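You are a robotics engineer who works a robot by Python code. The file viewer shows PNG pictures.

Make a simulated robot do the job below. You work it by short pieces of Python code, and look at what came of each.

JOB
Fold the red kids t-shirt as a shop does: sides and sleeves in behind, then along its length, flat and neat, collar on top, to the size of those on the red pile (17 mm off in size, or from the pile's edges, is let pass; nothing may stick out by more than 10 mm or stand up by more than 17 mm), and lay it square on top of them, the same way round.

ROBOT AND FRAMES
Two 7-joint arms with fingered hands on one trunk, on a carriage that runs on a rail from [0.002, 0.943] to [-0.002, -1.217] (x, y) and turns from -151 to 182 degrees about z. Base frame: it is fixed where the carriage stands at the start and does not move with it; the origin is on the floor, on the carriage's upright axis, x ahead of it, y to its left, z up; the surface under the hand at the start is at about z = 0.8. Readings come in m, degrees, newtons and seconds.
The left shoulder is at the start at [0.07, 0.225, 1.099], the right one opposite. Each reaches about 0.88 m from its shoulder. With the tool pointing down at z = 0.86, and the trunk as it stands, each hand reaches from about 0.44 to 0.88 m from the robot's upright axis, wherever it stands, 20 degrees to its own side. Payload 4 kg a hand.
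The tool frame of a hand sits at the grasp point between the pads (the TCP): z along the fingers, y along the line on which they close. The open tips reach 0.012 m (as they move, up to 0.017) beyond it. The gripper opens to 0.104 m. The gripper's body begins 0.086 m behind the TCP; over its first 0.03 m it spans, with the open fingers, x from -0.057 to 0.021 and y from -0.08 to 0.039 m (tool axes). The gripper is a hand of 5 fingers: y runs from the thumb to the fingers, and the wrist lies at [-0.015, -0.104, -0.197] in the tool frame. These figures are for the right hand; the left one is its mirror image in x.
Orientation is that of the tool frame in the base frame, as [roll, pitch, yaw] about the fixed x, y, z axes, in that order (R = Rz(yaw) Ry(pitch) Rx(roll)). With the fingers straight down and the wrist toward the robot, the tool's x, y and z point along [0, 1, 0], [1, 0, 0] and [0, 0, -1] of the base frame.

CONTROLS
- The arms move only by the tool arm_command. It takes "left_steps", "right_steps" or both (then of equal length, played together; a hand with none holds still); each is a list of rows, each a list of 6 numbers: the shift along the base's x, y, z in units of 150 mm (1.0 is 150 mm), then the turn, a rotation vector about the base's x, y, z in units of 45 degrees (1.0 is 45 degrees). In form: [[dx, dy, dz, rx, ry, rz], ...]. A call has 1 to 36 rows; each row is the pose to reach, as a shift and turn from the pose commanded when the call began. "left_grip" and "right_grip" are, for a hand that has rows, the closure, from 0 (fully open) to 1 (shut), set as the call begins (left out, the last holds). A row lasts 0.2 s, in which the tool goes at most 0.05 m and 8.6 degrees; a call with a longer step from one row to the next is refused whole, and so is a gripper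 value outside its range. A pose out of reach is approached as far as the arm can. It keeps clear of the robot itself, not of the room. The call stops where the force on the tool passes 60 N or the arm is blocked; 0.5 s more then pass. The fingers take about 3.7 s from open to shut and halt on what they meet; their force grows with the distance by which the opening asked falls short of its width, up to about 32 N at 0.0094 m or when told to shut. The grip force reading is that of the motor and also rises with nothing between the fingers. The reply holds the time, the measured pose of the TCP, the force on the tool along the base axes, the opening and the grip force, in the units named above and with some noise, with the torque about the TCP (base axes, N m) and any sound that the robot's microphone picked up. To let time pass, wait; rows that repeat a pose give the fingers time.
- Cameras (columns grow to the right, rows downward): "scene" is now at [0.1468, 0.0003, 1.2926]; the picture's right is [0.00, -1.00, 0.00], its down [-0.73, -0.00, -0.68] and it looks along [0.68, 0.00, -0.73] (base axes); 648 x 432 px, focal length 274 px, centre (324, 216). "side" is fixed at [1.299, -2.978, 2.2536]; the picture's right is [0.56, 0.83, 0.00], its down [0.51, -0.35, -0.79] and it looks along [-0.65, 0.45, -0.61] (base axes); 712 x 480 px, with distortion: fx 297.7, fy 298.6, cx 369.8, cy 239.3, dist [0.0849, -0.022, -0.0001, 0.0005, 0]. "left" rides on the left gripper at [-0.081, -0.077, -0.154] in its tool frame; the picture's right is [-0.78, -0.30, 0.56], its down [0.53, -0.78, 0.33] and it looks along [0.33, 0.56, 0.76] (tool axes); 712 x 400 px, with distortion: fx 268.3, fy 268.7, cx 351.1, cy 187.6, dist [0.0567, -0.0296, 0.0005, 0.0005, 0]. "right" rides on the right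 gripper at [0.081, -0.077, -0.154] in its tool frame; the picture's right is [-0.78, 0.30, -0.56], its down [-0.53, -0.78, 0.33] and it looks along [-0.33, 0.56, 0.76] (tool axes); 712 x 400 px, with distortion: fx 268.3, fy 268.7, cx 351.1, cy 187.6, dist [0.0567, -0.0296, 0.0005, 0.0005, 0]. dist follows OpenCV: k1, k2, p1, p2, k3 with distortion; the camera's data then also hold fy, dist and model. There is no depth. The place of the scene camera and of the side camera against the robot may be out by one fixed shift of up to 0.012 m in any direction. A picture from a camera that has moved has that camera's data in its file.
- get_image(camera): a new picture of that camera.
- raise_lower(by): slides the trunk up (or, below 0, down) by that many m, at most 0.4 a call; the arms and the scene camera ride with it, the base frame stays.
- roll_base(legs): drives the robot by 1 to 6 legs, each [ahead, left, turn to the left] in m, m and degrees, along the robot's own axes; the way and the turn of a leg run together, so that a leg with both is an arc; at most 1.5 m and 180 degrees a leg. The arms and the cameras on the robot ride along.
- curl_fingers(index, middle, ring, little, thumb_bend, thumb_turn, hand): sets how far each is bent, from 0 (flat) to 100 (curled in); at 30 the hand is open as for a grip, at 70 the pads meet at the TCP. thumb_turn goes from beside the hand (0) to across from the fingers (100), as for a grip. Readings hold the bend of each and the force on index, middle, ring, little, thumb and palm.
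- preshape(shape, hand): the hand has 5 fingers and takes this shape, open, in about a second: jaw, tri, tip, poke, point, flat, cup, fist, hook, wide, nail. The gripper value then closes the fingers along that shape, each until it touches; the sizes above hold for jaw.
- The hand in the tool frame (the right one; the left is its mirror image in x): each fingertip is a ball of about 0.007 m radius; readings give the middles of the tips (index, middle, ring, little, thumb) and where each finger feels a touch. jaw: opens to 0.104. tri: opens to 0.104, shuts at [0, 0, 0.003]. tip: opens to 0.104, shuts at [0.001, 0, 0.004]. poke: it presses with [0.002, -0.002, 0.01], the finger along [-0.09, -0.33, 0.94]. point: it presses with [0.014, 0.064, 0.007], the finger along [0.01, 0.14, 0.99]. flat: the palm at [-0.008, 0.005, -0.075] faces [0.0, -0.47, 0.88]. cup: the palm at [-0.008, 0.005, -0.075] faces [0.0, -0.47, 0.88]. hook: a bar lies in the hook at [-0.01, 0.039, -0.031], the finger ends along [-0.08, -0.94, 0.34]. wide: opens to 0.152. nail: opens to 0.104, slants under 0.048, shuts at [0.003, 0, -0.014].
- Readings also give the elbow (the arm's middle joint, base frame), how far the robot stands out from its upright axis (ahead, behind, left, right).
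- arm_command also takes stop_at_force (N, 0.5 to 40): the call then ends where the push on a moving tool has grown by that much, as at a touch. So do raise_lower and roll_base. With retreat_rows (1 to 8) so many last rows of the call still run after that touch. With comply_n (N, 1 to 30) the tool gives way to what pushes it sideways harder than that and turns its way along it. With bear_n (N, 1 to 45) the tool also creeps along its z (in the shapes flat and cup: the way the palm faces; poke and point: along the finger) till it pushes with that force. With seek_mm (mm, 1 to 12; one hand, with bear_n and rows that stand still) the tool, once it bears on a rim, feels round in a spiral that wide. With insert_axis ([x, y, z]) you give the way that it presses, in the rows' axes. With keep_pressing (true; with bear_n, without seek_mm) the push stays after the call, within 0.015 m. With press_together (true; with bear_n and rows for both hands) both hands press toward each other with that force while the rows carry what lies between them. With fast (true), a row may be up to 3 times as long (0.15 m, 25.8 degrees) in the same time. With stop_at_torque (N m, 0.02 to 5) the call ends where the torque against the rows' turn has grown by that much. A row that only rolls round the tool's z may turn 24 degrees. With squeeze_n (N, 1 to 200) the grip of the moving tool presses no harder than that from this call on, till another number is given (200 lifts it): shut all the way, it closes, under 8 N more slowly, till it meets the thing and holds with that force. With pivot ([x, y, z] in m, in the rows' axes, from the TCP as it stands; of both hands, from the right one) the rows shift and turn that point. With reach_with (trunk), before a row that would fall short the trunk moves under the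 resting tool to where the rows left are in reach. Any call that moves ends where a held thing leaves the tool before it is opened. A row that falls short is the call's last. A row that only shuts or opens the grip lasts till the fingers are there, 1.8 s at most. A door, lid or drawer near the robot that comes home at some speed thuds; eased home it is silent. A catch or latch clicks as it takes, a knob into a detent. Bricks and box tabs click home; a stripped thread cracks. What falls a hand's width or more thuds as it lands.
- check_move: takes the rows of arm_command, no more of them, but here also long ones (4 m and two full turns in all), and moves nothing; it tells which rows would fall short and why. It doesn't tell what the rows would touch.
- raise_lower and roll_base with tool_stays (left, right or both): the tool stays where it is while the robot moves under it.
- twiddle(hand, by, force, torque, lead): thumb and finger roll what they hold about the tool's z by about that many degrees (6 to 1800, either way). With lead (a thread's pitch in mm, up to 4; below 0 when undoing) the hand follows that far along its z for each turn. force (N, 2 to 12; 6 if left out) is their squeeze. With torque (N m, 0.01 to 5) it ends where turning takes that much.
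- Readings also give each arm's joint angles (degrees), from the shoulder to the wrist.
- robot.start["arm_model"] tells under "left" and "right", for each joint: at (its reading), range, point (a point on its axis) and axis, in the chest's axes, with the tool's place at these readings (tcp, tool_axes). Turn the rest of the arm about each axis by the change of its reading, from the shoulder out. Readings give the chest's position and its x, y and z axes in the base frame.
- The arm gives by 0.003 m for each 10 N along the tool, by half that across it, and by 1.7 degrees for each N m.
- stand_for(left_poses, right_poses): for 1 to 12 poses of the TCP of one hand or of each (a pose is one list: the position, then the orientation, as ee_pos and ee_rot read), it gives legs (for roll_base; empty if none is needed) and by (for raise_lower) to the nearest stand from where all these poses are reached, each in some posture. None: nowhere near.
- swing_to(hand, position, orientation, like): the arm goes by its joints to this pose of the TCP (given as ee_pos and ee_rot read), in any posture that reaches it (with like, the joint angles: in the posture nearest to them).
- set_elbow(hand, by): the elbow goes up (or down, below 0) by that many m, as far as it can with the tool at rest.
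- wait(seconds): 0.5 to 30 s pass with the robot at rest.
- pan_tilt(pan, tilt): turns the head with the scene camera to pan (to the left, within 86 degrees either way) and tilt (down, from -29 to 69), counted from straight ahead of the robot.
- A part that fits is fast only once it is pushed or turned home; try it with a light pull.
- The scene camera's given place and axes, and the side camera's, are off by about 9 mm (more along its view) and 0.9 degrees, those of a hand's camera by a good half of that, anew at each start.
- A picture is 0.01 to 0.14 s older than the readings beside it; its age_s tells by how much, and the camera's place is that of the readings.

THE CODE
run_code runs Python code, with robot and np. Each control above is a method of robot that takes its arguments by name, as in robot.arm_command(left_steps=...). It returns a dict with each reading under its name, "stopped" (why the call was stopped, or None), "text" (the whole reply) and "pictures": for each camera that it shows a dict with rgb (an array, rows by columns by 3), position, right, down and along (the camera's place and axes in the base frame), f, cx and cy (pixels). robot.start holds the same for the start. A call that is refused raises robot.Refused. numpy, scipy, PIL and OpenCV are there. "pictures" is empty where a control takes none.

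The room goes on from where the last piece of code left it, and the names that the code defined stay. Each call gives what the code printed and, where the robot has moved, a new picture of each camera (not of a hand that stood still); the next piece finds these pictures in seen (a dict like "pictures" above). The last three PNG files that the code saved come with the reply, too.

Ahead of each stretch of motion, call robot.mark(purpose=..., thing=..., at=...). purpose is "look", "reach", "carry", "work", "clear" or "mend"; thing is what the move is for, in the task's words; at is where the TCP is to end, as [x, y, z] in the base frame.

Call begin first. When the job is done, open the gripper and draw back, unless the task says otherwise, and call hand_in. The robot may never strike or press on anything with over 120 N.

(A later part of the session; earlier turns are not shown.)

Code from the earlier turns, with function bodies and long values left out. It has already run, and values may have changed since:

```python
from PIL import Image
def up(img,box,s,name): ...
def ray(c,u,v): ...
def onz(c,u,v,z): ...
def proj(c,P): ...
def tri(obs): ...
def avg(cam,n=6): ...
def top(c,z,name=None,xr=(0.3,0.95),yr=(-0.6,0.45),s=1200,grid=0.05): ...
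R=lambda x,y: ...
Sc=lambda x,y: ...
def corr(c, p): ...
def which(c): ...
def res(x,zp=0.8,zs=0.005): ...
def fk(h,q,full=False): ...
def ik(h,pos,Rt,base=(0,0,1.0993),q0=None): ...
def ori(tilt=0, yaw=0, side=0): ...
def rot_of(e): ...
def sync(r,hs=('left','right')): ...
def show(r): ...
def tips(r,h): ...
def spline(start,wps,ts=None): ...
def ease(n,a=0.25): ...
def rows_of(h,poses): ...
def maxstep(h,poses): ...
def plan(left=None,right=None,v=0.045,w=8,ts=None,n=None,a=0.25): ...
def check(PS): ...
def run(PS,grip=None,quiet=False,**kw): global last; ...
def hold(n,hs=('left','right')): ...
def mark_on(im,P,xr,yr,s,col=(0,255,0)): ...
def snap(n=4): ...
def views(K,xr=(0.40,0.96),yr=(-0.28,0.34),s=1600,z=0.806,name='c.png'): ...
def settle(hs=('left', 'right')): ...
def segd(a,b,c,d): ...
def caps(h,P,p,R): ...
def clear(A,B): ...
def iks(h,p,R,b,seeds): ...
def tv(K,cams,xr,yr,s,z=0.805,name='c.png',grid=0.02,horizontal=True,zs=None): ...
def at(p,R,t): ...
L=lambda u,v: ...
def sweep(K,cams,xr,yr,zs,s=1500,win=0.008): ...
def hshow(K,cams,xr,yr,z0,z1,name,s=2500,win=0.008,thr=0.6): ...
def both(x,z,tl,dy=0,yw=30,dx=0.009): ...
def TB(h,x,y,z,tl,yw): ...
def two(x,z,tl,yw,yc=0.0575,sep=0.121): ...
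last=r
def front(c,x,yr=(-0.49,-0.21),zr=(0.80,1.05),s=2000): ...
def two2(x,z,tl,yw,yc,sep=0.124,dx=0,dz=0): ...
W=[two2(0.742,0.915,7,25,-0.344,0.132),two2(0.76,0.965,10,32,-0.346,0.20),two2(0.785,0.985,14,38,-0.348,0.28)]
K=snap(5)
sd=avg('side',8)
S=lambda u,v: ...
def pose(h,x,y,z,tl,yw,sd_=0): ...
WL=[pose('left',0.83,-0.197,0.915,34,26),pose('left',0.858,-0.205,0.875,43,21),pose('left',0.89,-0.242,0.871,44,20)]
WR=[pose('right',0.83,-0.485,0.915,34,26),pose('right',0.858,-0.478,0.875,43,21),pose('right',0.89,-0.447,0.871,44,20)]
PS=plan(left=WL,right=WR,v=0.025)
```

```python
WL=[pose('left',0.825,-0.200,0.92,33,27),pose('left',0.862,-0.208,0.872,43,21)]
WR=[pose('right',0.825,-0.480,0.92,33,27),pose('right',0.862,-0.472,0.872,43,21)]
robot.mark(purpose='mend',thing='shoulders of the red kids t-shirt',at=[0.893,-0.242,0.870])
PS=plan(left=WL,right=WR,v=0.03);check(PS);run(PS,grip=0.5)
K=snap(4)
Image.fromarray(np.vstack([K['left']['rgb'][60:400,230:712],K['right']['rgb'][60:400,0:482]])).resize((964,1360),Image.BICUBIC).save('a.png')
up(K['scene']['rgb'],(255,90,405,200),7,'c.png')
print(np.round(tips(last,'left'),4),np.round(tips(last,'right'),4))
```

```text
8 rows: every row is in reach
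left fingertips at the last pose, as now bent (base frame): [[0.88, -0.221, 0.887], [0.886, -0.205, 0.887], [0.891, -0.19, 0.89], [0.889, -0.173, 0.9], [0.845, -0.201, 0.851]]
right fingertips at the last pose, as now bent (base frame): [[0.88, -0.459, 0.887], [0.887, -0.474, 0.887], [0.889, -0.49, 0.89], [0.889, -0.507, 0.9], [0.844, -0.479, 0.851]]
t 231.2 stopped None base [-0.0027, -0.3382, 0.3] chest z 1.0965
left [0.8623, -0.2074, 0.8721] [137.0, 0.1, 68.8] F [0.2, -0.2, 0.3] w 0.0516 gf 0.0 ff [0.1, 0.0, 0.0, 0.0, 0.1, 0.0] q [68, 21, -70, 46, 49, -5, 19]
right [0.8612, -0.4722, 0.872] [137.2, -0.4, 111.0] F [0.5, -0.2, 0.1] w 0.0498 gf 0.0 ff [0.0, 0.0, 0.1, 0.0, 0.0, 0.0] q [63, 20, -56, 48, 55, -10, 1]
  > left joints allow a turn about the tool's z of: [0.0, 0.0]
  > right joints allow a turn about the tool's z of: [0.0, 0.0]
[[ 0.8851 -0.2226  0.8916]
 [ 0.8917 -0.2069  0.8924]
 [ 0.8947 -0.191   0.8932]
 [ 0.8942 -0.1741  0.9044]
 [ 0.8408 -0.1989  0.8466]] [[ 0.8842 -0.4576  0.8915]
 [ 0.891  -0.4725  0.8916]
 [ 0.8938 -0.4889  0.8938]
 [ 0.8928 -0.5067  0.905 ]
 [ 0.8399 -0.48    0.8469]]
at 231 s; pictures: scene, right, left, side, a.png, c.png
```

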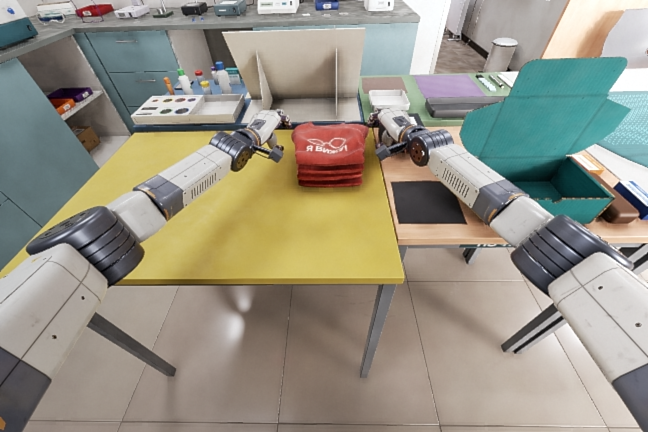

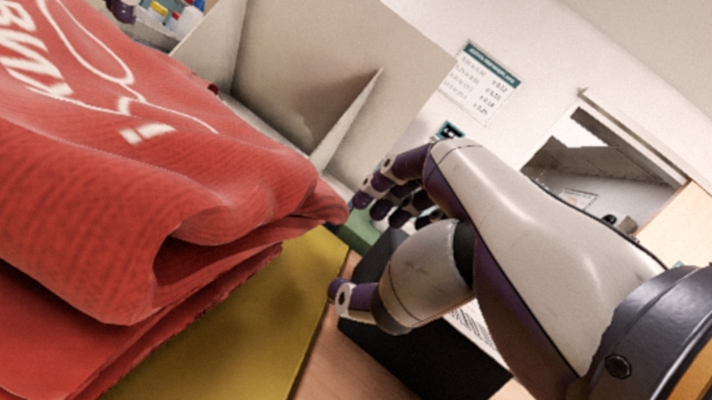

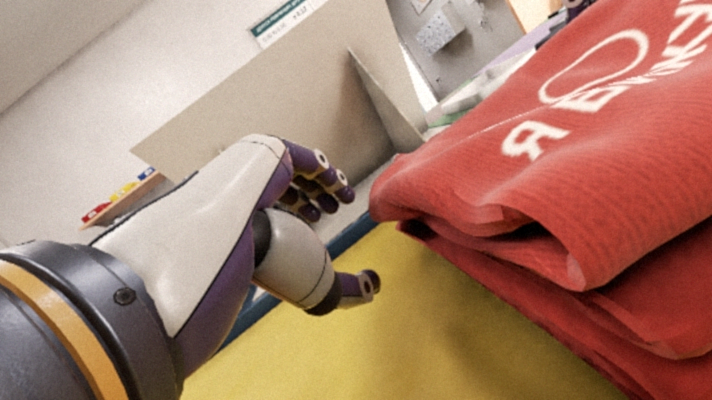

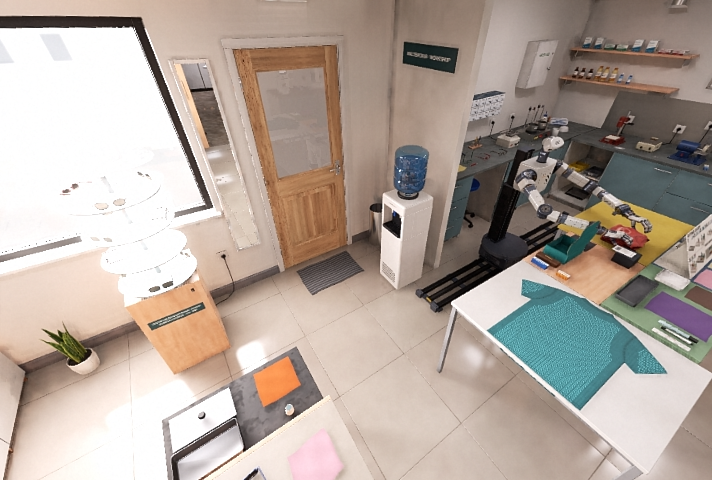

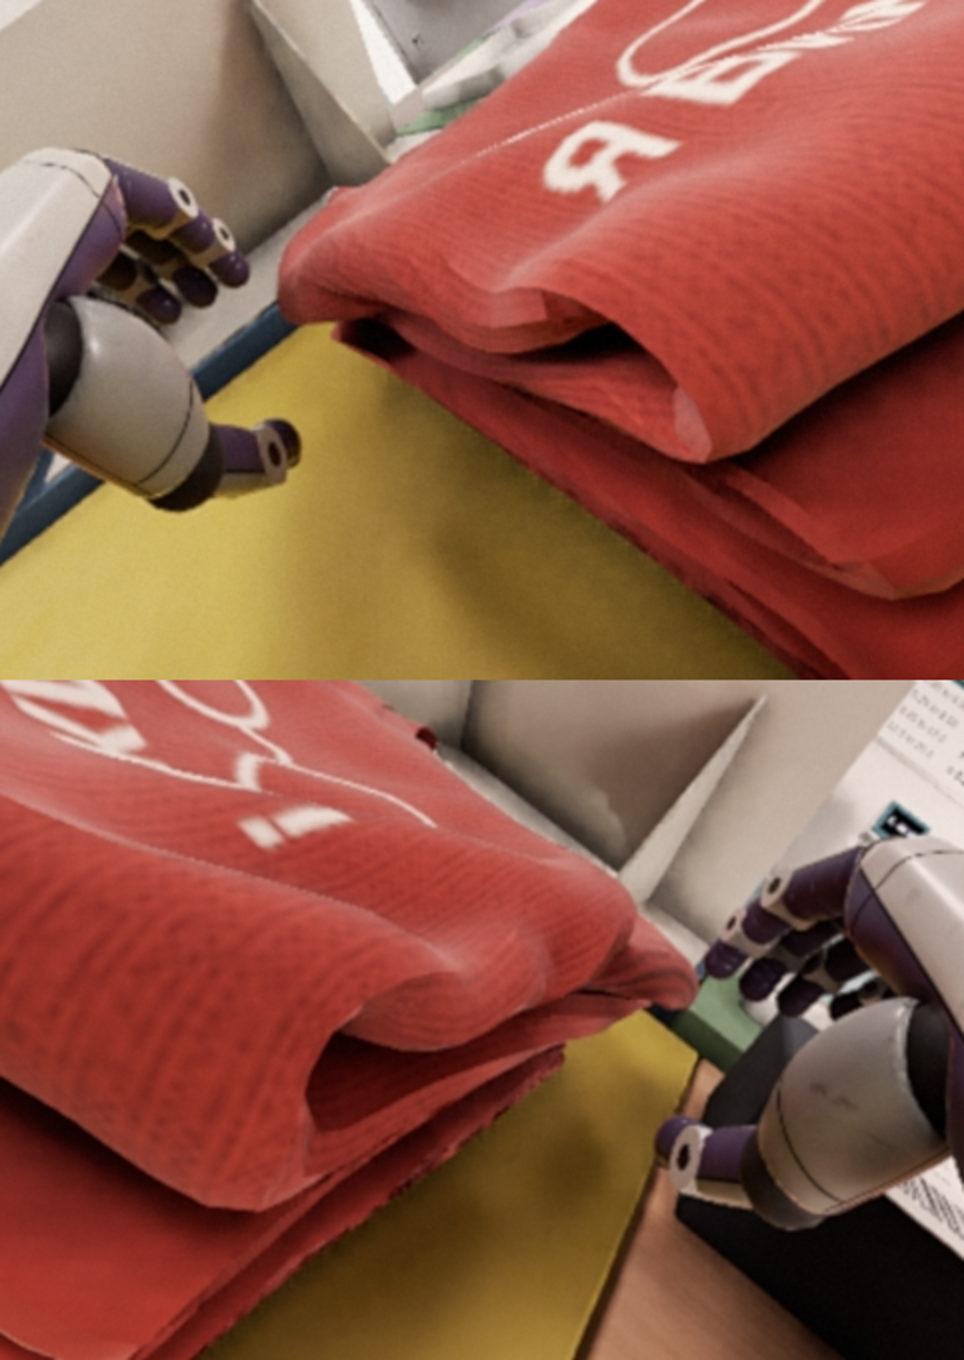

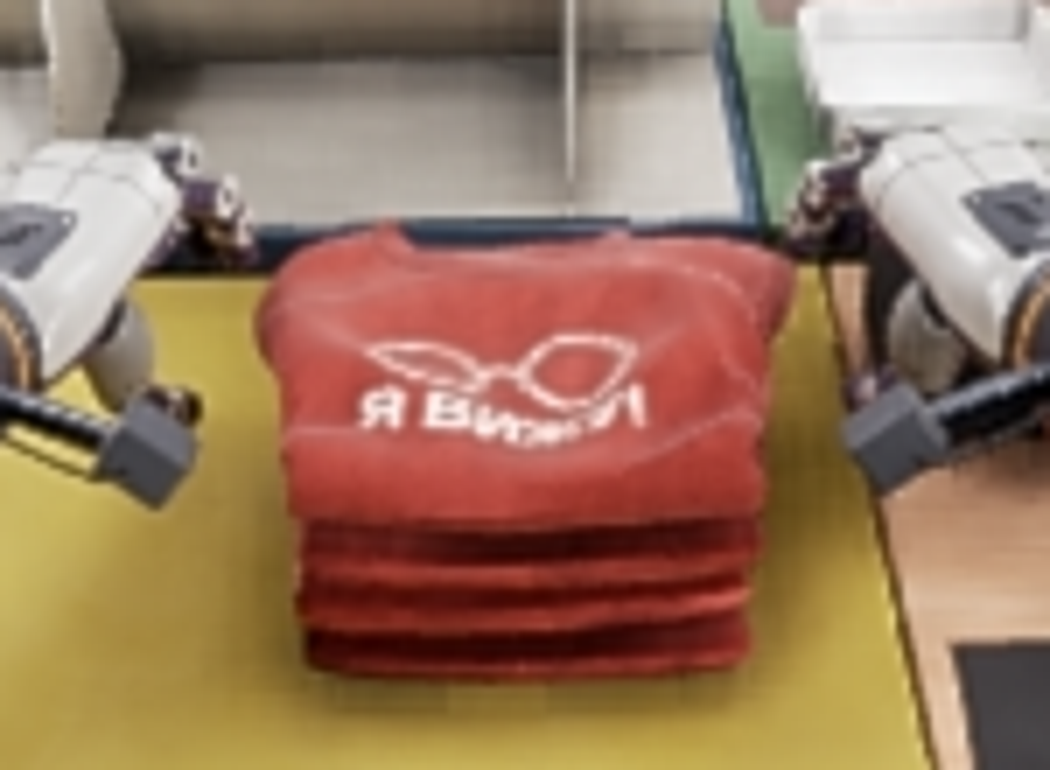

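```python
def onplane(c,u,v,ax,val):
    o,d=ray(c,u,v);return np.round(o+d*(val-o[ax])/d[ax],4)
for nm,(u,v) in {'L edge':(280,288),'L bottom':(300,322),'L top':(305,228),'L pile corner':(333,330)}.items():
    print(nm,[onplane(K['left'],230+u/2,60+v/2,0,x) for x in (0.87,0.90)])
for nm,(u,v) in {'R tip':(697,990),'R bottom':(680,1008),'R lump':(632,915),'R pile corner':(563,1050),'R lower':(640,1005)}.items():
    print(nm,[onplane(K['right'],u/2,60+(v-680)/2,0,x) for x in (0.87,0.90)])
```

```text
L edge [array([ 0.87  , -0.2349,  0.8791]), array([ 0.9   , -0.2366,  0.8704])]
L bottom [array([ 0.87  , -0.233 ,  0.8638]), array([ 0.9   , -0.2345,  0.8528])]
L top [array([ 0.87  , -0.2557,  0.8911]), array([ 0.9   , -0.2606,  0.8844])]
L pile corner [array([ 0.87  , -0.2412,  0.8532]), array([ 0.9   , -0.2439,  0.8405])]
R tip [array([ 0.87  , -0.4613,  0.8824]), array([ 0.9   , -0.4622,  0.8741])]
R bottom [array([ 0.87  , -0.4605,  0.8731]), array([ 0.9   , -0.4613,  0.8633])]
R lump [array([ 0.87  , -0.4263,  0.8893]), array([ 0.9   , -0.4217,  0.8821])]
R pile corner [array([ 0.87  , -0.4357,  0.832 ]), array([ 0.9   , -0.4326,  0.8156])]
R lower [array([ 0.87  , -0.4483,  0.8646]), array([ 0.9   , -0.4472,  0.8534])]
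at 231 s; pictures: none, as the robot has not moved
```

```python
WL=[pose('left',0.883,-0.226,0.874,44,20),pose('left',0.894,-0.2445,0.874,44,20)]
WR=[pose('right',0.884,-0.461,0.872,44,20),pose('right',0.895,-0.447,0.871,44,20)]
PS=plan(left=WL,right=WR,n=5);check(PS);run(PS)
K0=snap(2)
run(hold(2),grip=1.0)
if last['left_width']>0.003 or last['right_width']>0.003: run(hold(3))
WL=[pose('left',0.891,-0.2445,0.90,44,20),pose('left',0.878,-0.2445,0.93,43,21)]
WR=[pose('right',0.892,-0.447,0.898,44,20),pose('right',0.879,-0.447,0.928,43,21)]
robot.mark(purpose='mend',thing='collar half of the red kids t-shirt, open it again',at=list(WL[-1][0]))
run(plan(left=WL,right=WR,n=6))
K=snap(4)
Image.fromarray(np.vstack([K['left']['rgb'][60:400,230:712],K['right']['rgb'][60:400,0:482]])).resize((964,1360),Image.BICUBIC).save('a.png')
sd=avg('side',6);up(sd['rgb'],(595,200,665,260),15,'b.png')
```

```text
5 rows: every row is in reach
left fingertips at the last pose, as now bent (base frame): [[0.917, -0.259, 0.894], [0.923, -0.243, 0.894], [0.926, -0.227, 0.896], [0.925, -0.209, 0.907], [0.873, -0.236, 0.848]]
right fingertips at the last pose, as now bent (base frame): [[0.917, -0.432, 0.891], [0.923, -0.448, 0.891], [0.926, -0.464, 0.894], [0.925, -0.482, 0.904], [0.873, -0.455, 0.845]]
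t 232.7 stopped None base [-0.0026, -0.3382, 0.3] chest z 1.0968
left [0.8945, -0.2438, 0.8746] [136.2, -0.1, 69.5] F [0.5, 0.1, 0.4] w 0.0519 gf 0.1 ff [0.1, 0.0, 0.0, 0.0, 0.4, 0.0] q [78, 8, -96, 25, 57, 6, 34]
right [0.8947, -0.447, 0.8718] [136.3, -0.3, 110.2] F [0.4, 0.0, 0.0] w 0.0498 gf 0.1 ff [0.0, 0.1, 0.0, 0.0, 0.1, 0.0] q [79, 11, -102, 28, 76, 7, 21]
  > left joints allow a turn about the tool's z of: [0.0, 0.0]
  > right joints allow a turn about the tool's z of: [0.0, 0.0]
t 235.8 stopped None base [-0.0026, -0.3382, 0.3] chest z 1.0968
left [0.8944, -0.2433, 0.8761] [135.9, -0.1, 69.7] F [1.2, 0.8, 3.6] w 0.0 gf 31.5 ff [0.0, 0.0, 0.0, 0.0, 0.0, 0.0] q [78, 8, -95, 25, 57, 6, 32]
right [0.8941, -0.4475, 0.8721] [136.3, -0.3, 110.2] F [0.6, -1.2, 1.4] w 0.0 gf 32.7 ff [0.0, 0.1, 0.1, 0.0, 0.0, 0.1] q [79, 11, -102, 28, 76, 7, 21]
  > left joints allow a turn about the tool's z of: [0.0, 0.0]
  > right joints allow a turn about the tool's z of: [0.0, 0.0]
t 237.6 stopped None base [-0.0026, -0.3382, 0.3] chest z 1.0964
left [0.8779, -0.2431, 0.9296] [137.0, 0.1, 69.0] F [0.3, -0.3, 0.1] w 0.0 gf 32.1 ff [0.1, 0.0, 0.0, 0.0, 0.0, 0.0] q [75, 16, -72, 44, 47, -10, 24]
right [0.8783, -0.4474, 0.9281] [137.3, -0.4, 111.2] F [0.6, 0.6, 0.0] w 0.0 gf 32.1 ff [0.0, 0.0, 0.0, 0.0, 0.0, 0.0] q [70, 17, -59, 45, 54, -14, 6]
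  > left joints allow a turn about the tool's z of: [0.0, 0.0]
  > right joints allow a turn about the tool's z of: [0.0, 0.0]
at 243 s; pictures: scene, right, left, side, a.png, b.png
```

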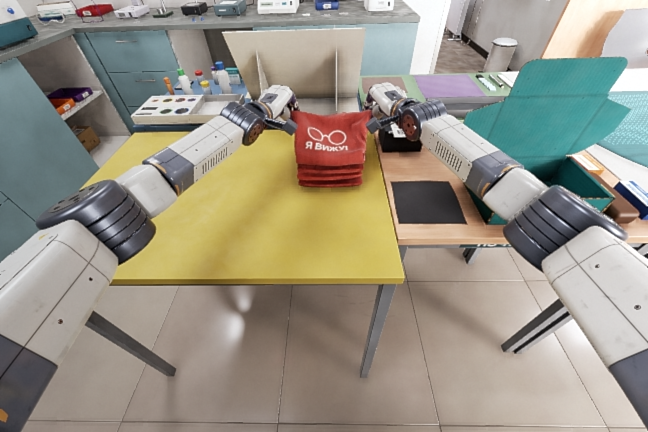

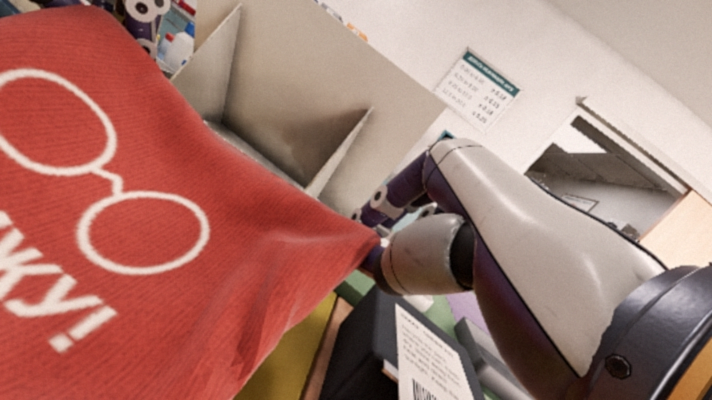

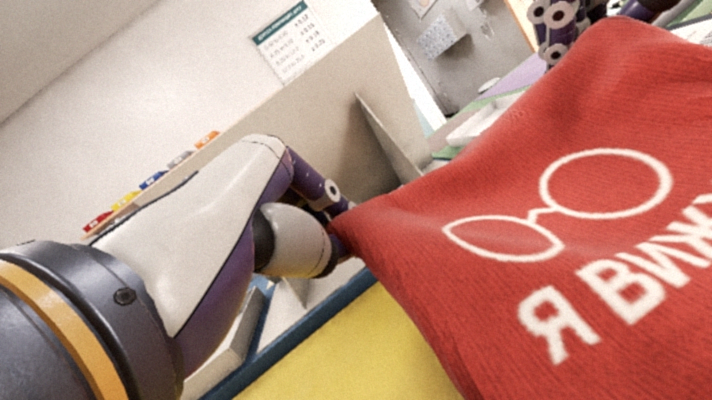

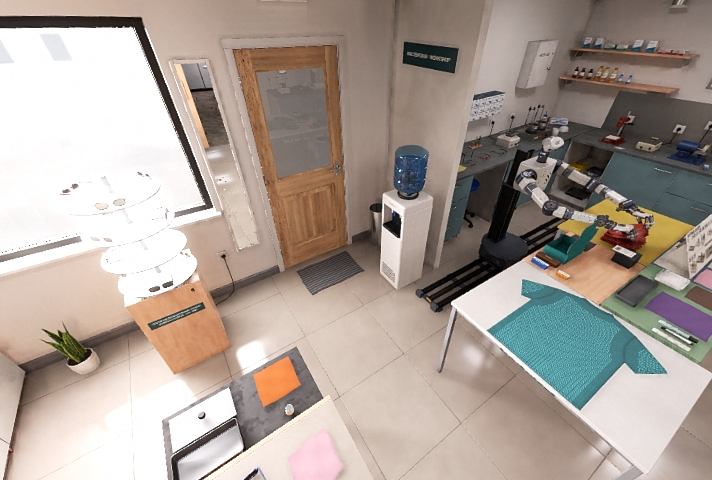

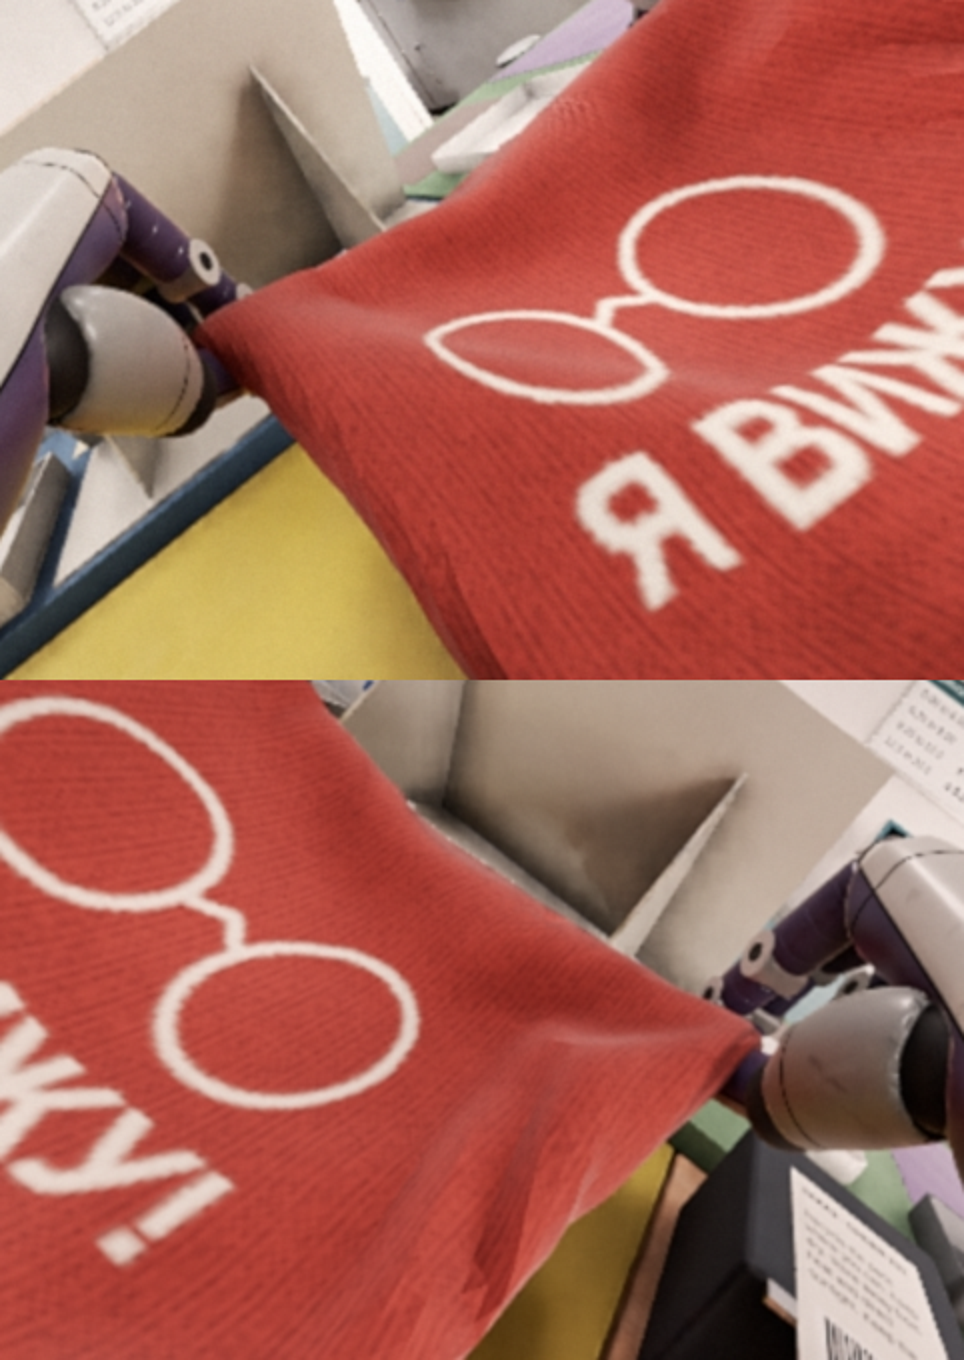

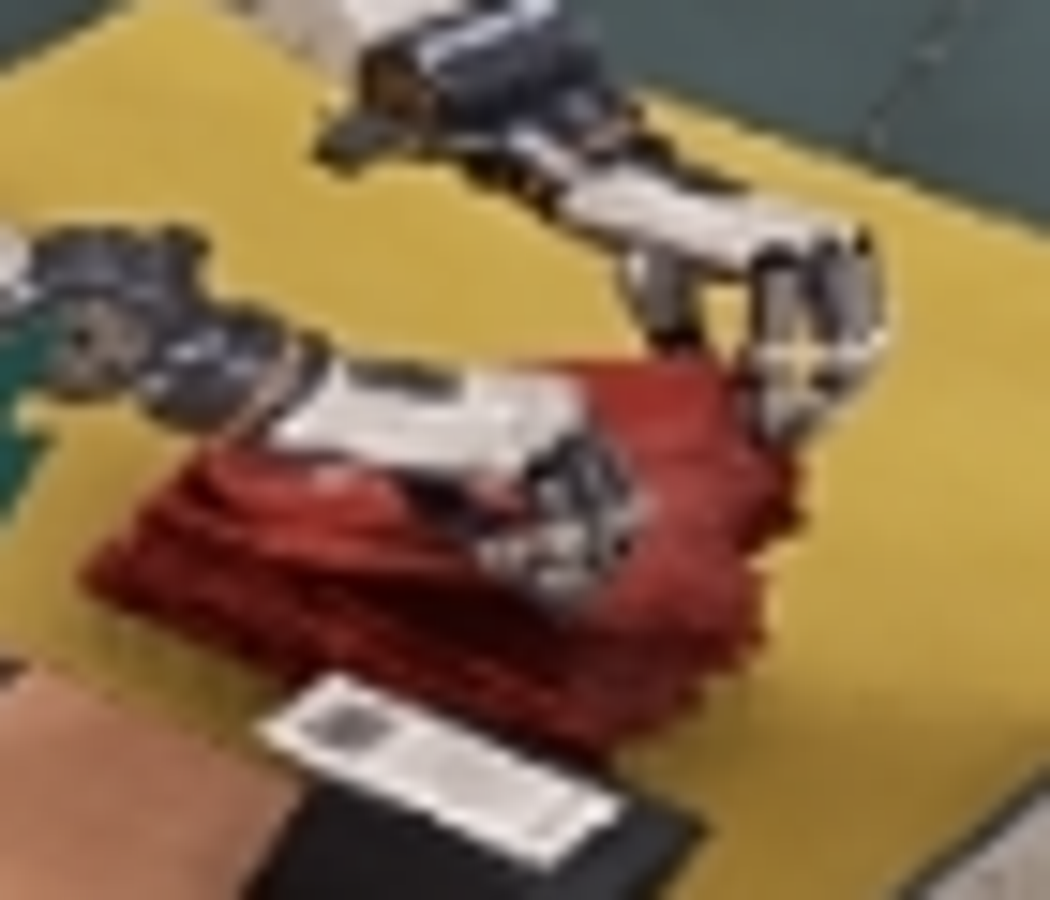

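```python
def two3(x,z,tl,yw,yc=-0.345,sep=0.203): return two2(x,z,tl,yw,yc,sep)
W=[two3(0.835,0.985,40,23),two3(0.765,1.015,33,27),two3(0.695,1.01,25,31),two3(0.635,0.965,17,35),two3(0.60,0.91,10,38)]
PS=plan(left=[w[0] for w in W],right=[w[1] for w in W],v=0.024);check(PS)
robot.mark(purpose='mend',thing='collar half of the red kids t-shirt, open it again',at=list(W[-1][0][0]))
run(PS)
K=snap(4)
Image.fromarray(np.vstack([K['left']['rgb'][0:340,200:682],K['right']['rgb'][0:340,30:512]])).resize((964,1360),Image.BICUBIC).save('a.png')
up(K['scene']['rgb'],(255,105,405,235),7,'c.png')
sd=avg('side',6);up(sd['rgb'],(575,195,655,260),13,'b.png')
```

```text
20 rows: every row is in reach
left fingertips at the last pose, as now bent (base frame): [[0.601, -0.253, 0.906], [0.609, -0.234, 0.906], [0.616, -0.222, 0.91], [0.625, -0.208, 0.923], [0.594, -0.239, 0.905]]
right fingertips at the last pose, as now bent (base frame): [[0.6, -0.438, 0.906], [0.609, -0.451, 0.906], [0.615, -0.468, 0.91], [0.626, -0.48, 0.922], [0.592, -0.451, 0.905]]
t 251.6 stopped None base [-0.0026, -0.3382, 0.3] chest z 1.097
left [0.6002, -0.2435, 0.9105] [170.2, 0.4, 51.7] F [0.1, -0.4, 0.1] w 0.0 gf 32.6 ff [0.1, 0.1, 0.0, 0.0, 0.0, 0.0] q [76, 44, -73, 104, 65, -55, 24]
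right [0.5996, -0.446, 0.9099] [170.3, -0.3, 128.0] F [0.3, 0.0, 0.1] w 0.0 gf 31.9 ff [0.0, 0.1, 0.0, 0.1, 0.0, 0.0] q [65, 43, -58, 105, 61, -63, 19]
  > left joints allow a turn about the tool's z of: [180.0, -150.0]
  > right joints allow a turn about the tool's z of: [150.0, -180.0]
at 257 s; pictures: scene, right, left, side, a.png, c.png, b.png
```

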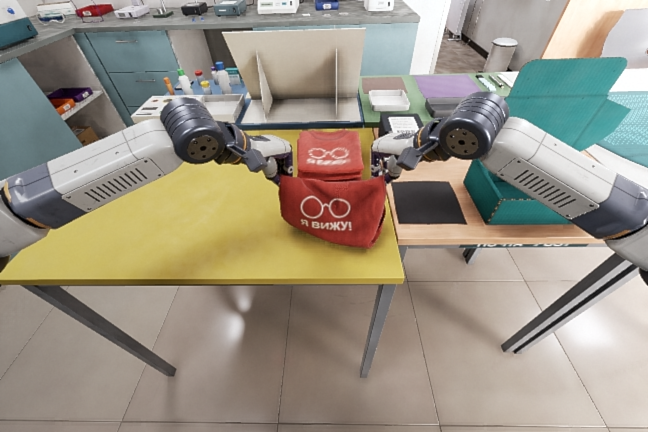

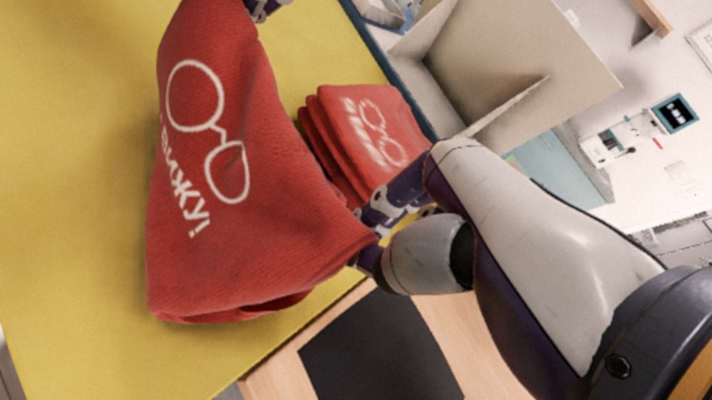

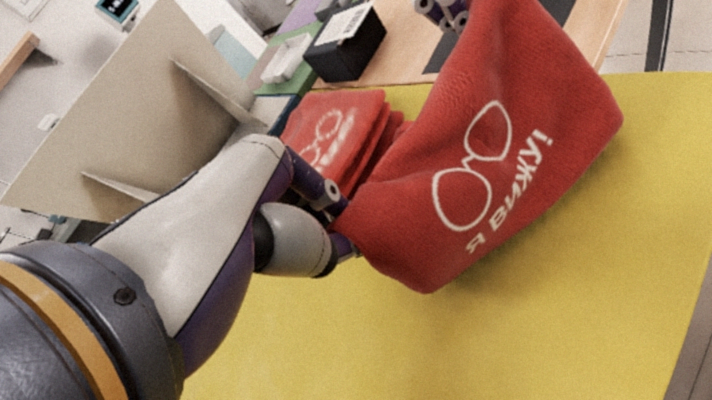

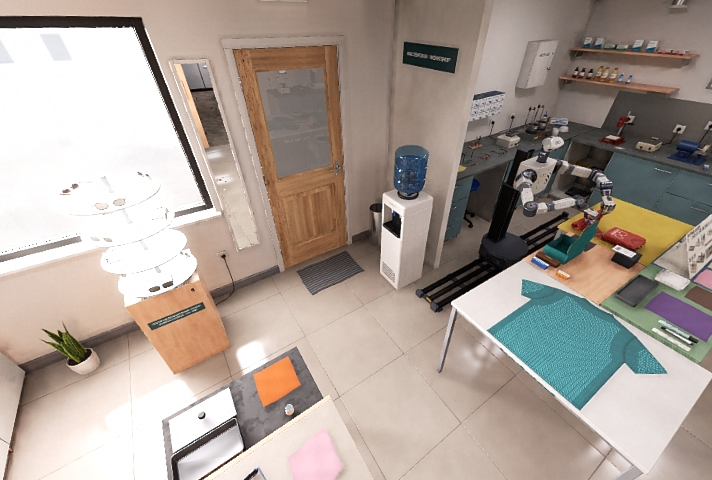

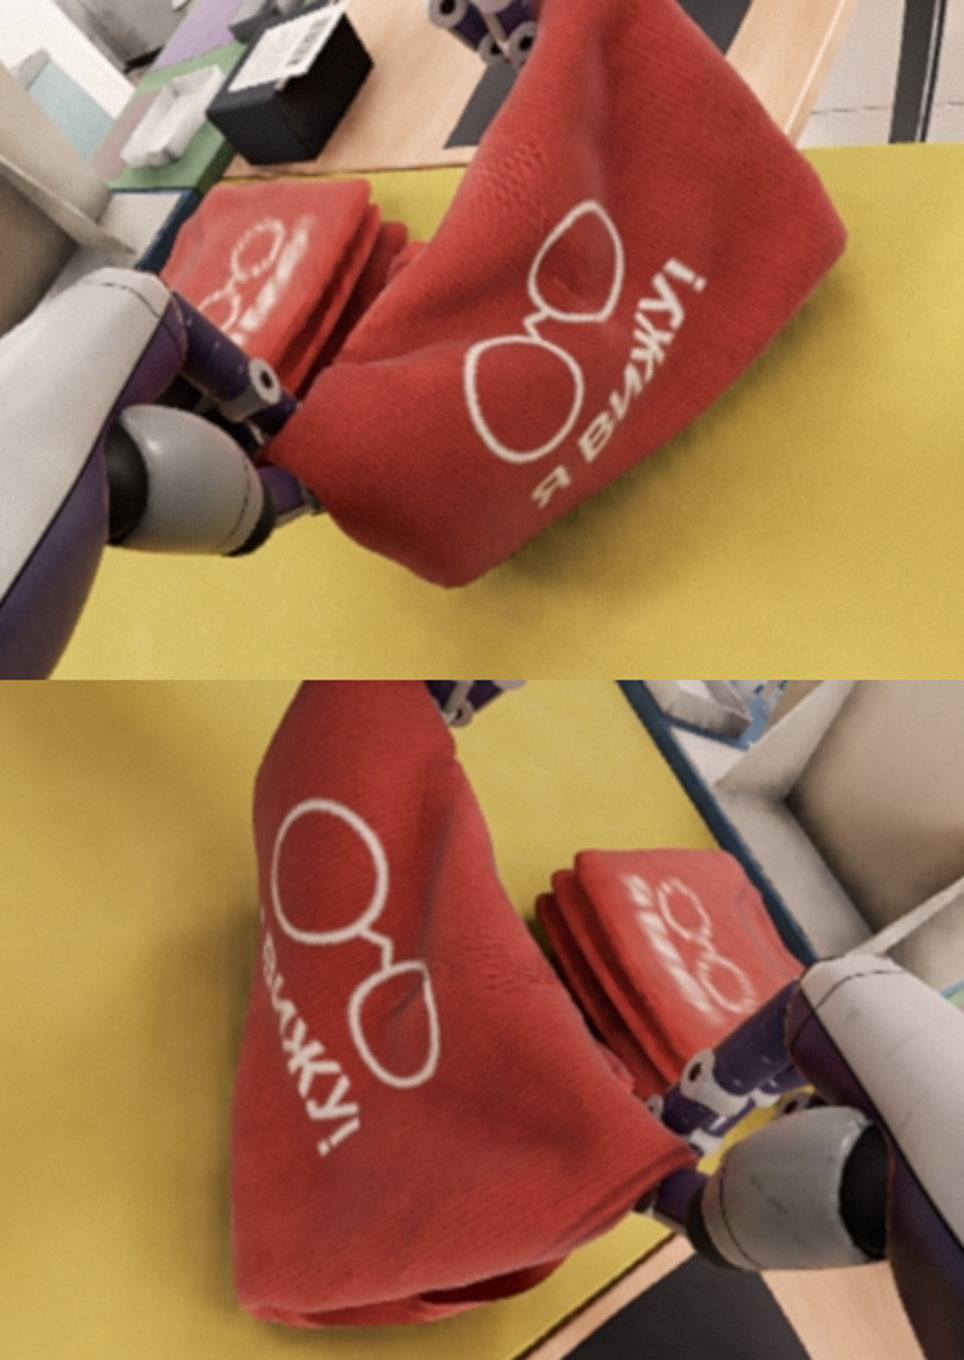

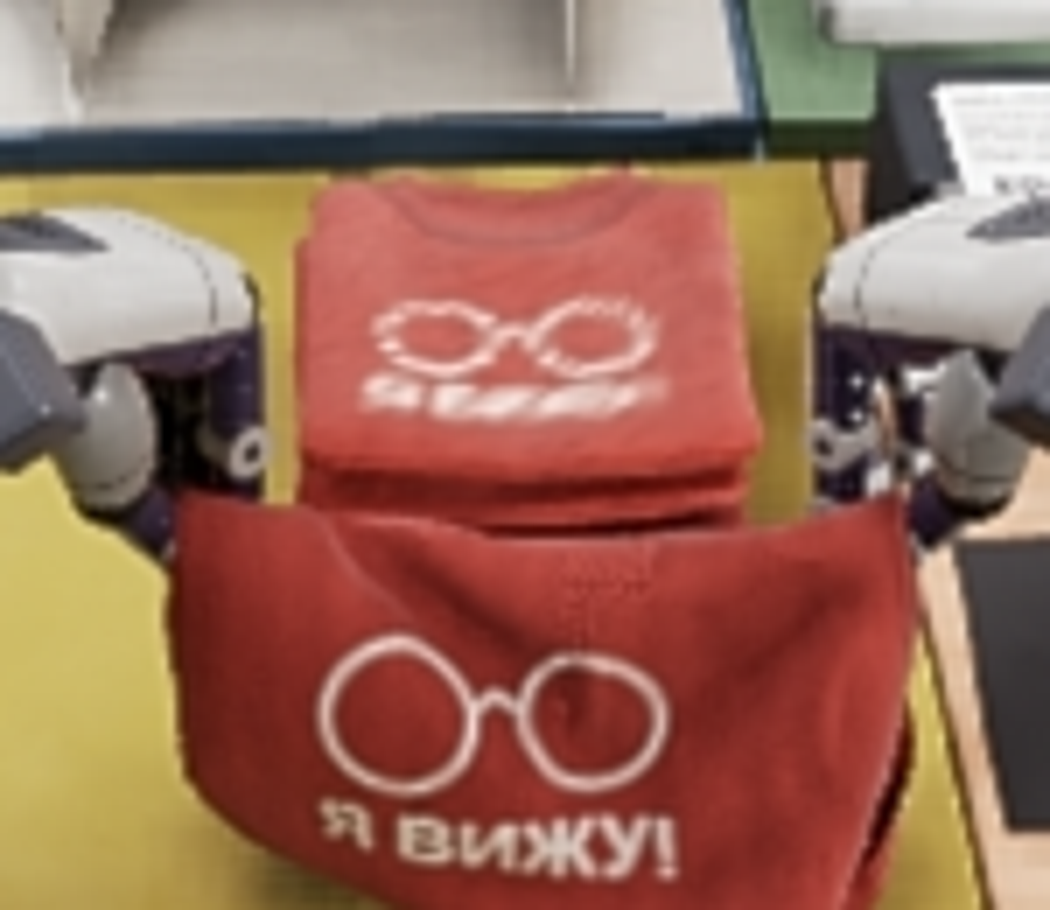

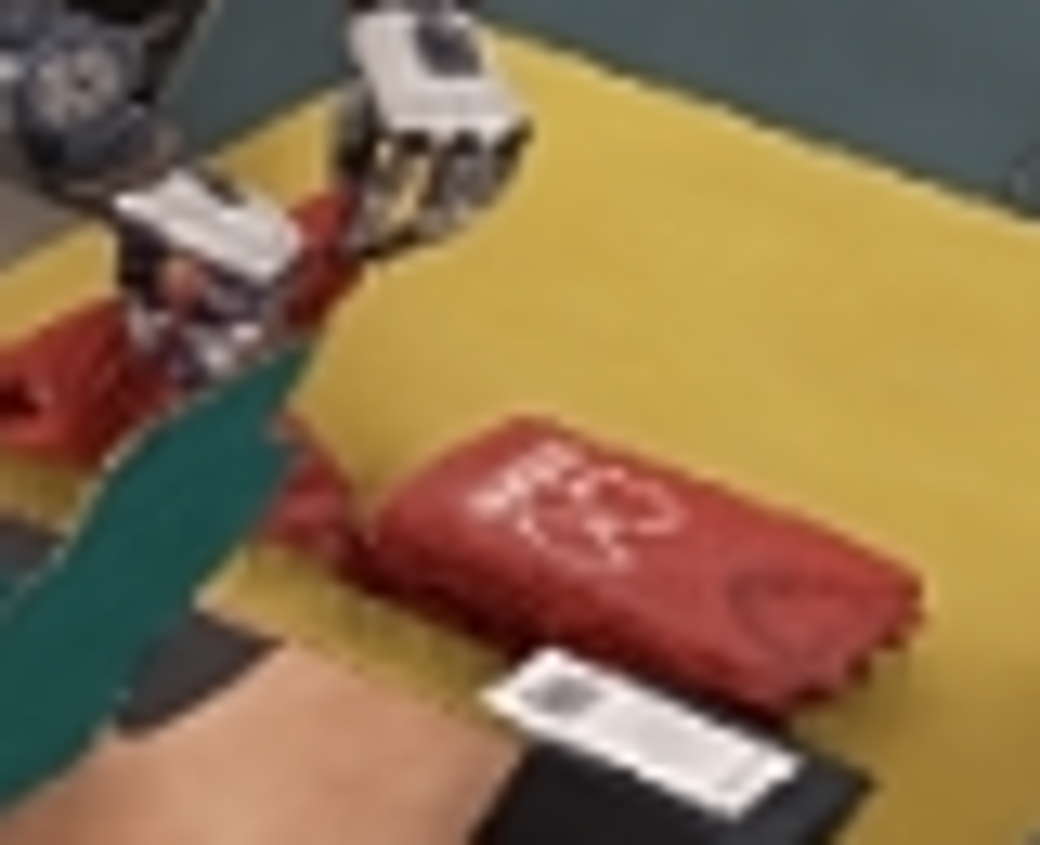

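```python
W=[two3(0.60,0.99,18,34,-0.343),two3(0.61,1.10,28,29,-0.341),two3(0.64,1.235,38,24,-0.338)]
PS=plan(left=[w[0] for w in W],right=[w[1] for w in W],v=0.028);check(PS)
robot.mark(purpose='mend',thing='red kids t-shirt, back to the table',at=list(W[-1][0][0]))
run(PS)
K=snap(3)
sd=avg('side',6);up(sd['rgb'],(570,170,660,255),11,'b.png')
Image.fromarray(K['scene']['rgb'][0:260,200:450]).resize((1000,1040),Image.BICUBIC).save('c.png')
```

```text
15 rows: every row is in reach
left fingertips at the last pose, as now bent (base frame): [[0.644, -0.246, 1.235], [0.647, -0.225, 1.232], [0.651, -0.211, 1.235], [0.651, -0.194, 1.246], [0.636, -0.235, 1.227]]
right fingertips at the last pose, as now bent (base frame): [[0.643, -0.431, 1.234], [0.648, -0.445, 1.233], [0.65, -0.464, 1.234], [0.652, -0.481, 1.246], [0.636, -0.44, 1.227]]
t 264.1 stopped None base [-0.0026, -0.3382, 0.3] chest z 1.096
left [0.6398, -0.2361, 1.2356] [142.0, -0.1, 65.7] F [0.2, -0.2, -0.3] w 0.0 gf 31.6 ff [0.0, 0.0, 0.0, 0.1, 0.1, 0.0] q [98, 40, -60, 100, 59, -62, 38]
right [0.6392, -0.439, 1.2353] [142.1, 0.0, 114.1] F [0.4, 0.0, -0.3] w 0.0 gf 32.3 ff [0.1, 0.0, 0.0, 0.0, 0.1, 0.0] q [90, 35, -47, 100, 53, -71, 34]
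  > left joints allow a turn about the tool's z of: [140.0, -160.0]
  > right joints allow a turn about the tool's z of: [160.0, -170.0]
at 268 s; pictures: scene, right, left, side, b.png, c.png
```

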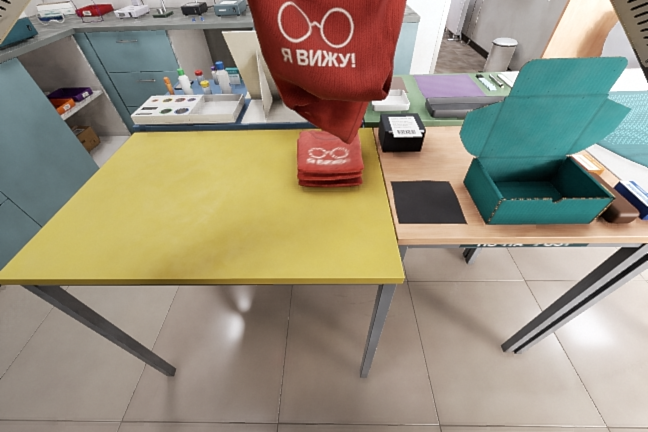

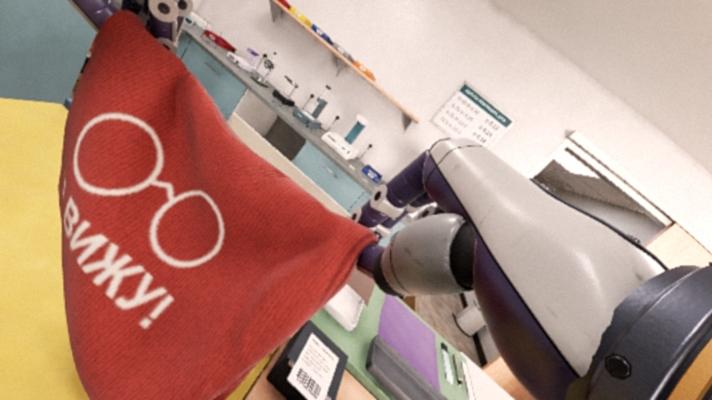

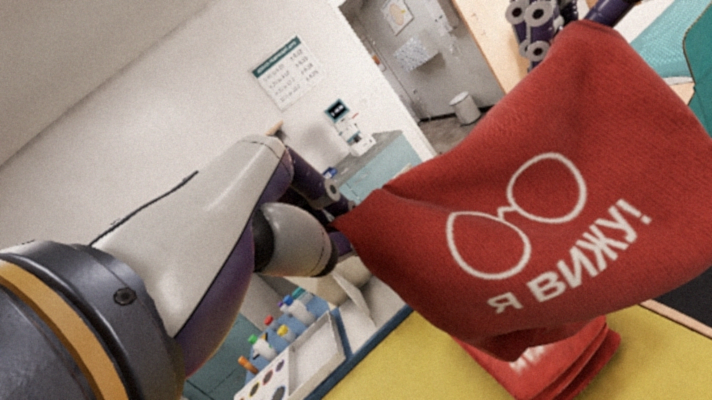

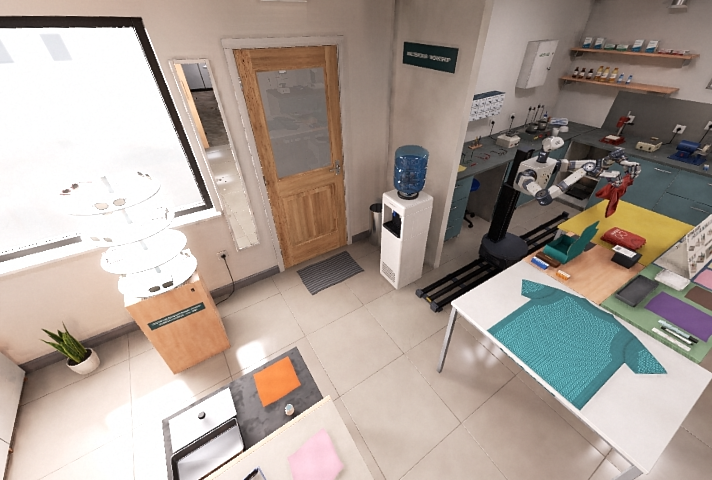

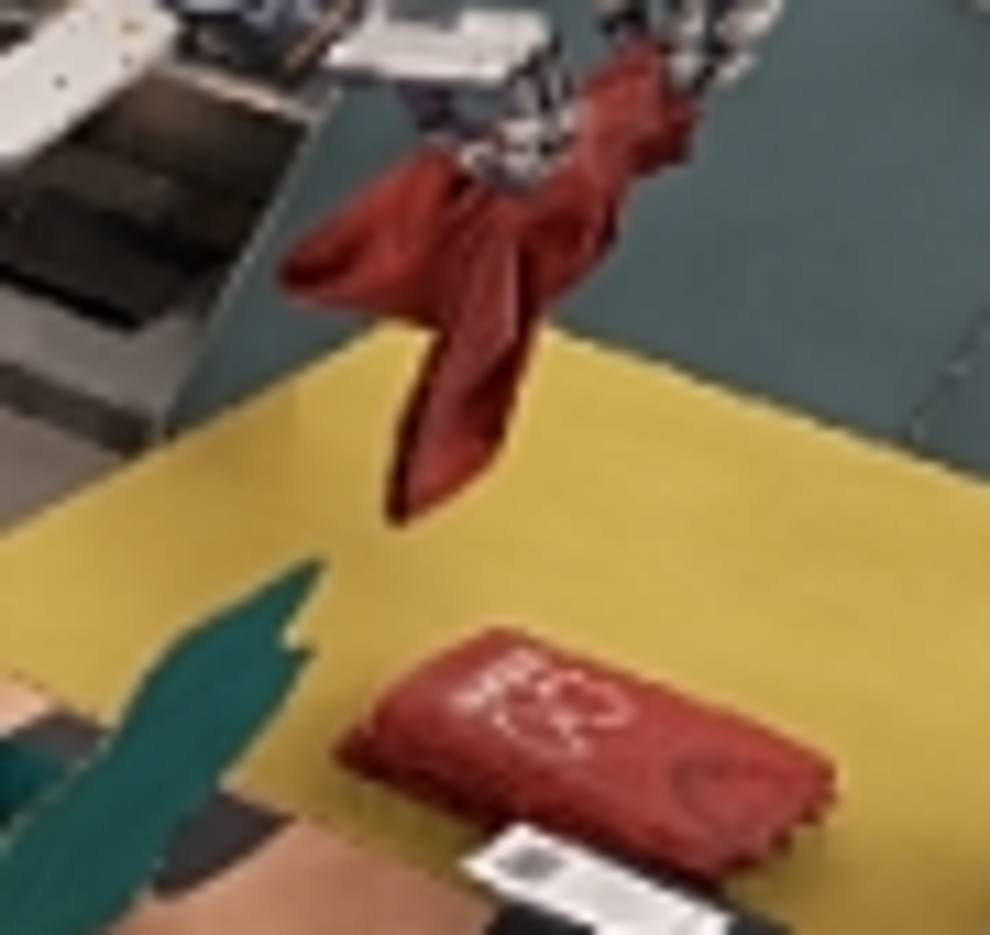

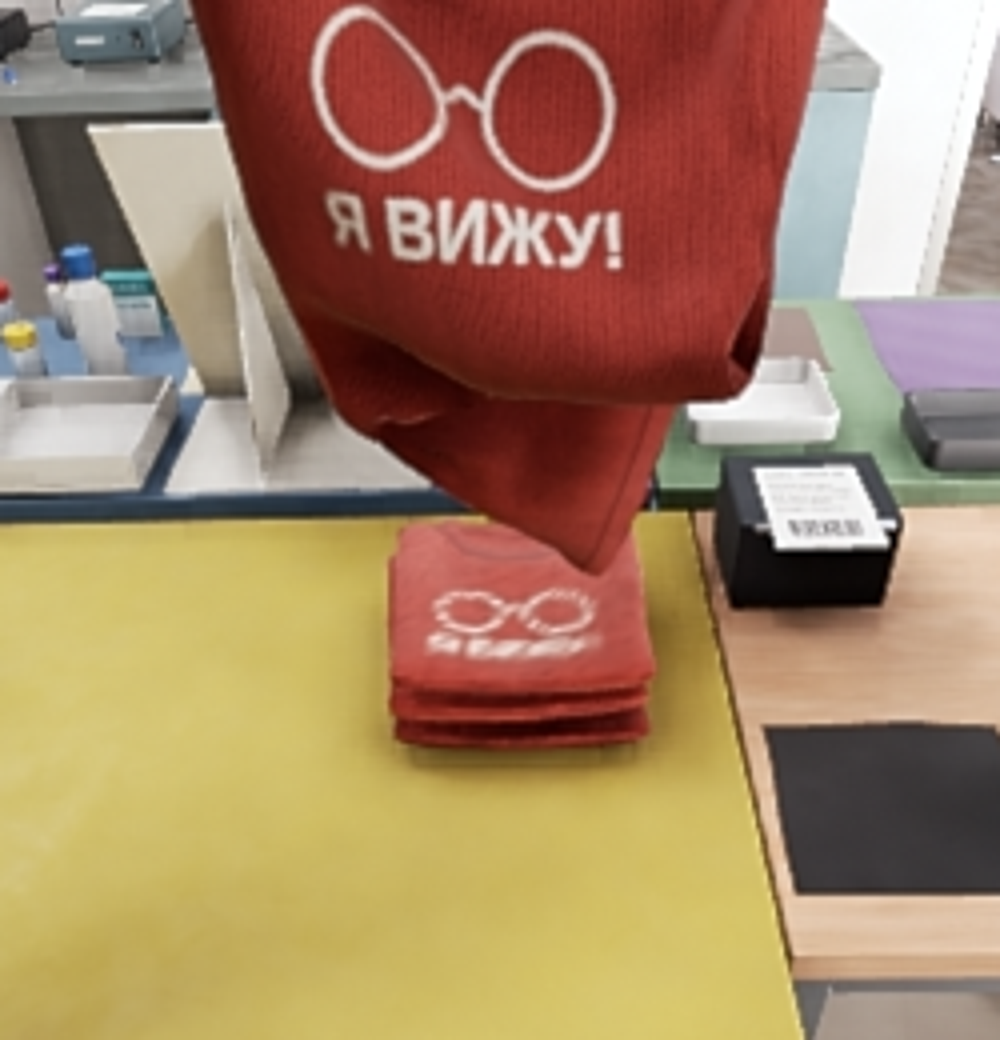

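```python
robot.mark(purpose='mend',thing='red kids t-shirt, back to the table',at=[0.64,0.14,1.235])
a=np.radians(0.3);dy=0.378
r=robot.roll_base(legs=[[dy*np.sin(a),dy*np.cos(a),-0.3]]);last=r;sync(r);show(r)
yb=0.04
W=[two3(0.77,1.19,42,22,yb),two3(0.835,1.115,45,20,yb),two3(0.805,1.045,38,22,yb),two3(0.75,0.975,29,26,yb),two3(0.68,0.925,20,30,yb),two3(0.60,0.885,12,34,yb)]
PS=plan(left=[w[0] for w in W],right=[w[1] for w in W],v=0.028);check(PS)
robot.mark(purpose='mend',thing='red kids t-shirt, lay it face down',at=[0.50,0.14,0.84])
run(PS)
K=snap(3)
Image.fromarray(np.vstack([K['left']['rgb'][0:340,200:682],K['right']['rgb'][0:340,30:512]])).resize((964,1360),Image.BICUBIC).save('a.png')
up(K['scene']['rgb'],(250,125,400,255),7,'c.png')
```

```text
t 270.6 stopped None base [0.0005, 0.0374, 0.2] chest z 1.096
left [0.6411, 0.1421, 1.235] [141.9, 0.1, 65.4] F [0.3, 0.2, -0.1] w 0.0 gf 32.2 ff [0.1, 0.0, 0.0, 0.0, 0.1, 0.0] q [98, 40, -60, 100, 59, -62, 38]
right [0.6399, -0.0612, 1.2353] [142.2, 0.2, 113.9] F [0.4, 0.1, 0.3] w 0.0 gf 31.6 ff [0.0, 0.1, 0.0, 0.0, 0.1, 0.0] q [90, 35, -47, 100, 53, -71, 34]
29 rows: every row is in reach
left fingertips at the last pose, as now bent (base frame): [[0.602, 0.127, 0.881], [0.608, 0.148, 0.881], [0.615, 0.16, 0.885], [0.622, 0.175, 0.898], [0.594, 0.14, 0.88]]
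right fingertips at the last pose, as now bent (base frame): [[0.602, -0.057, 0.881], [0.608, -0.071, 0.88], [0.614, -0.088, 0.884], [0.624, -0.101, 0.897], [0.594, -0.069, 0.879]]
t 277.2 stopped None base [0.0005, 0.0371, 0.2] chest z 1.0955
left [0.6002, 0.1385, 0.885] [168.0, -0.2, 55.9] F [0.2, -0.3, -0.1] w 0.0 gf 31.7 ff [0.0, 0.1, 0.1, 0.0, 0.1, 0.0] q [72, 46, -74, 107, 55, -53, 31]
right [0.5999, -0.0647, 0.8844] [167.8, -0.2, 123.7] F [0.6, -0.3, 0.4] w 0.0 gf 32.2 ff [0.0, 0.0, 0.1, 0.0, 0.0, 0.1] q [61, 43, -59, 108, 52, -60, 26]
  > left joints allow a turn about the tool's z of: [180.0, -150.0]
  > right joints allow a turn about the tool's z of: [140.0, -190.0]
at 277 s; pictures: scene, right, left, side, a.png, c.png
```

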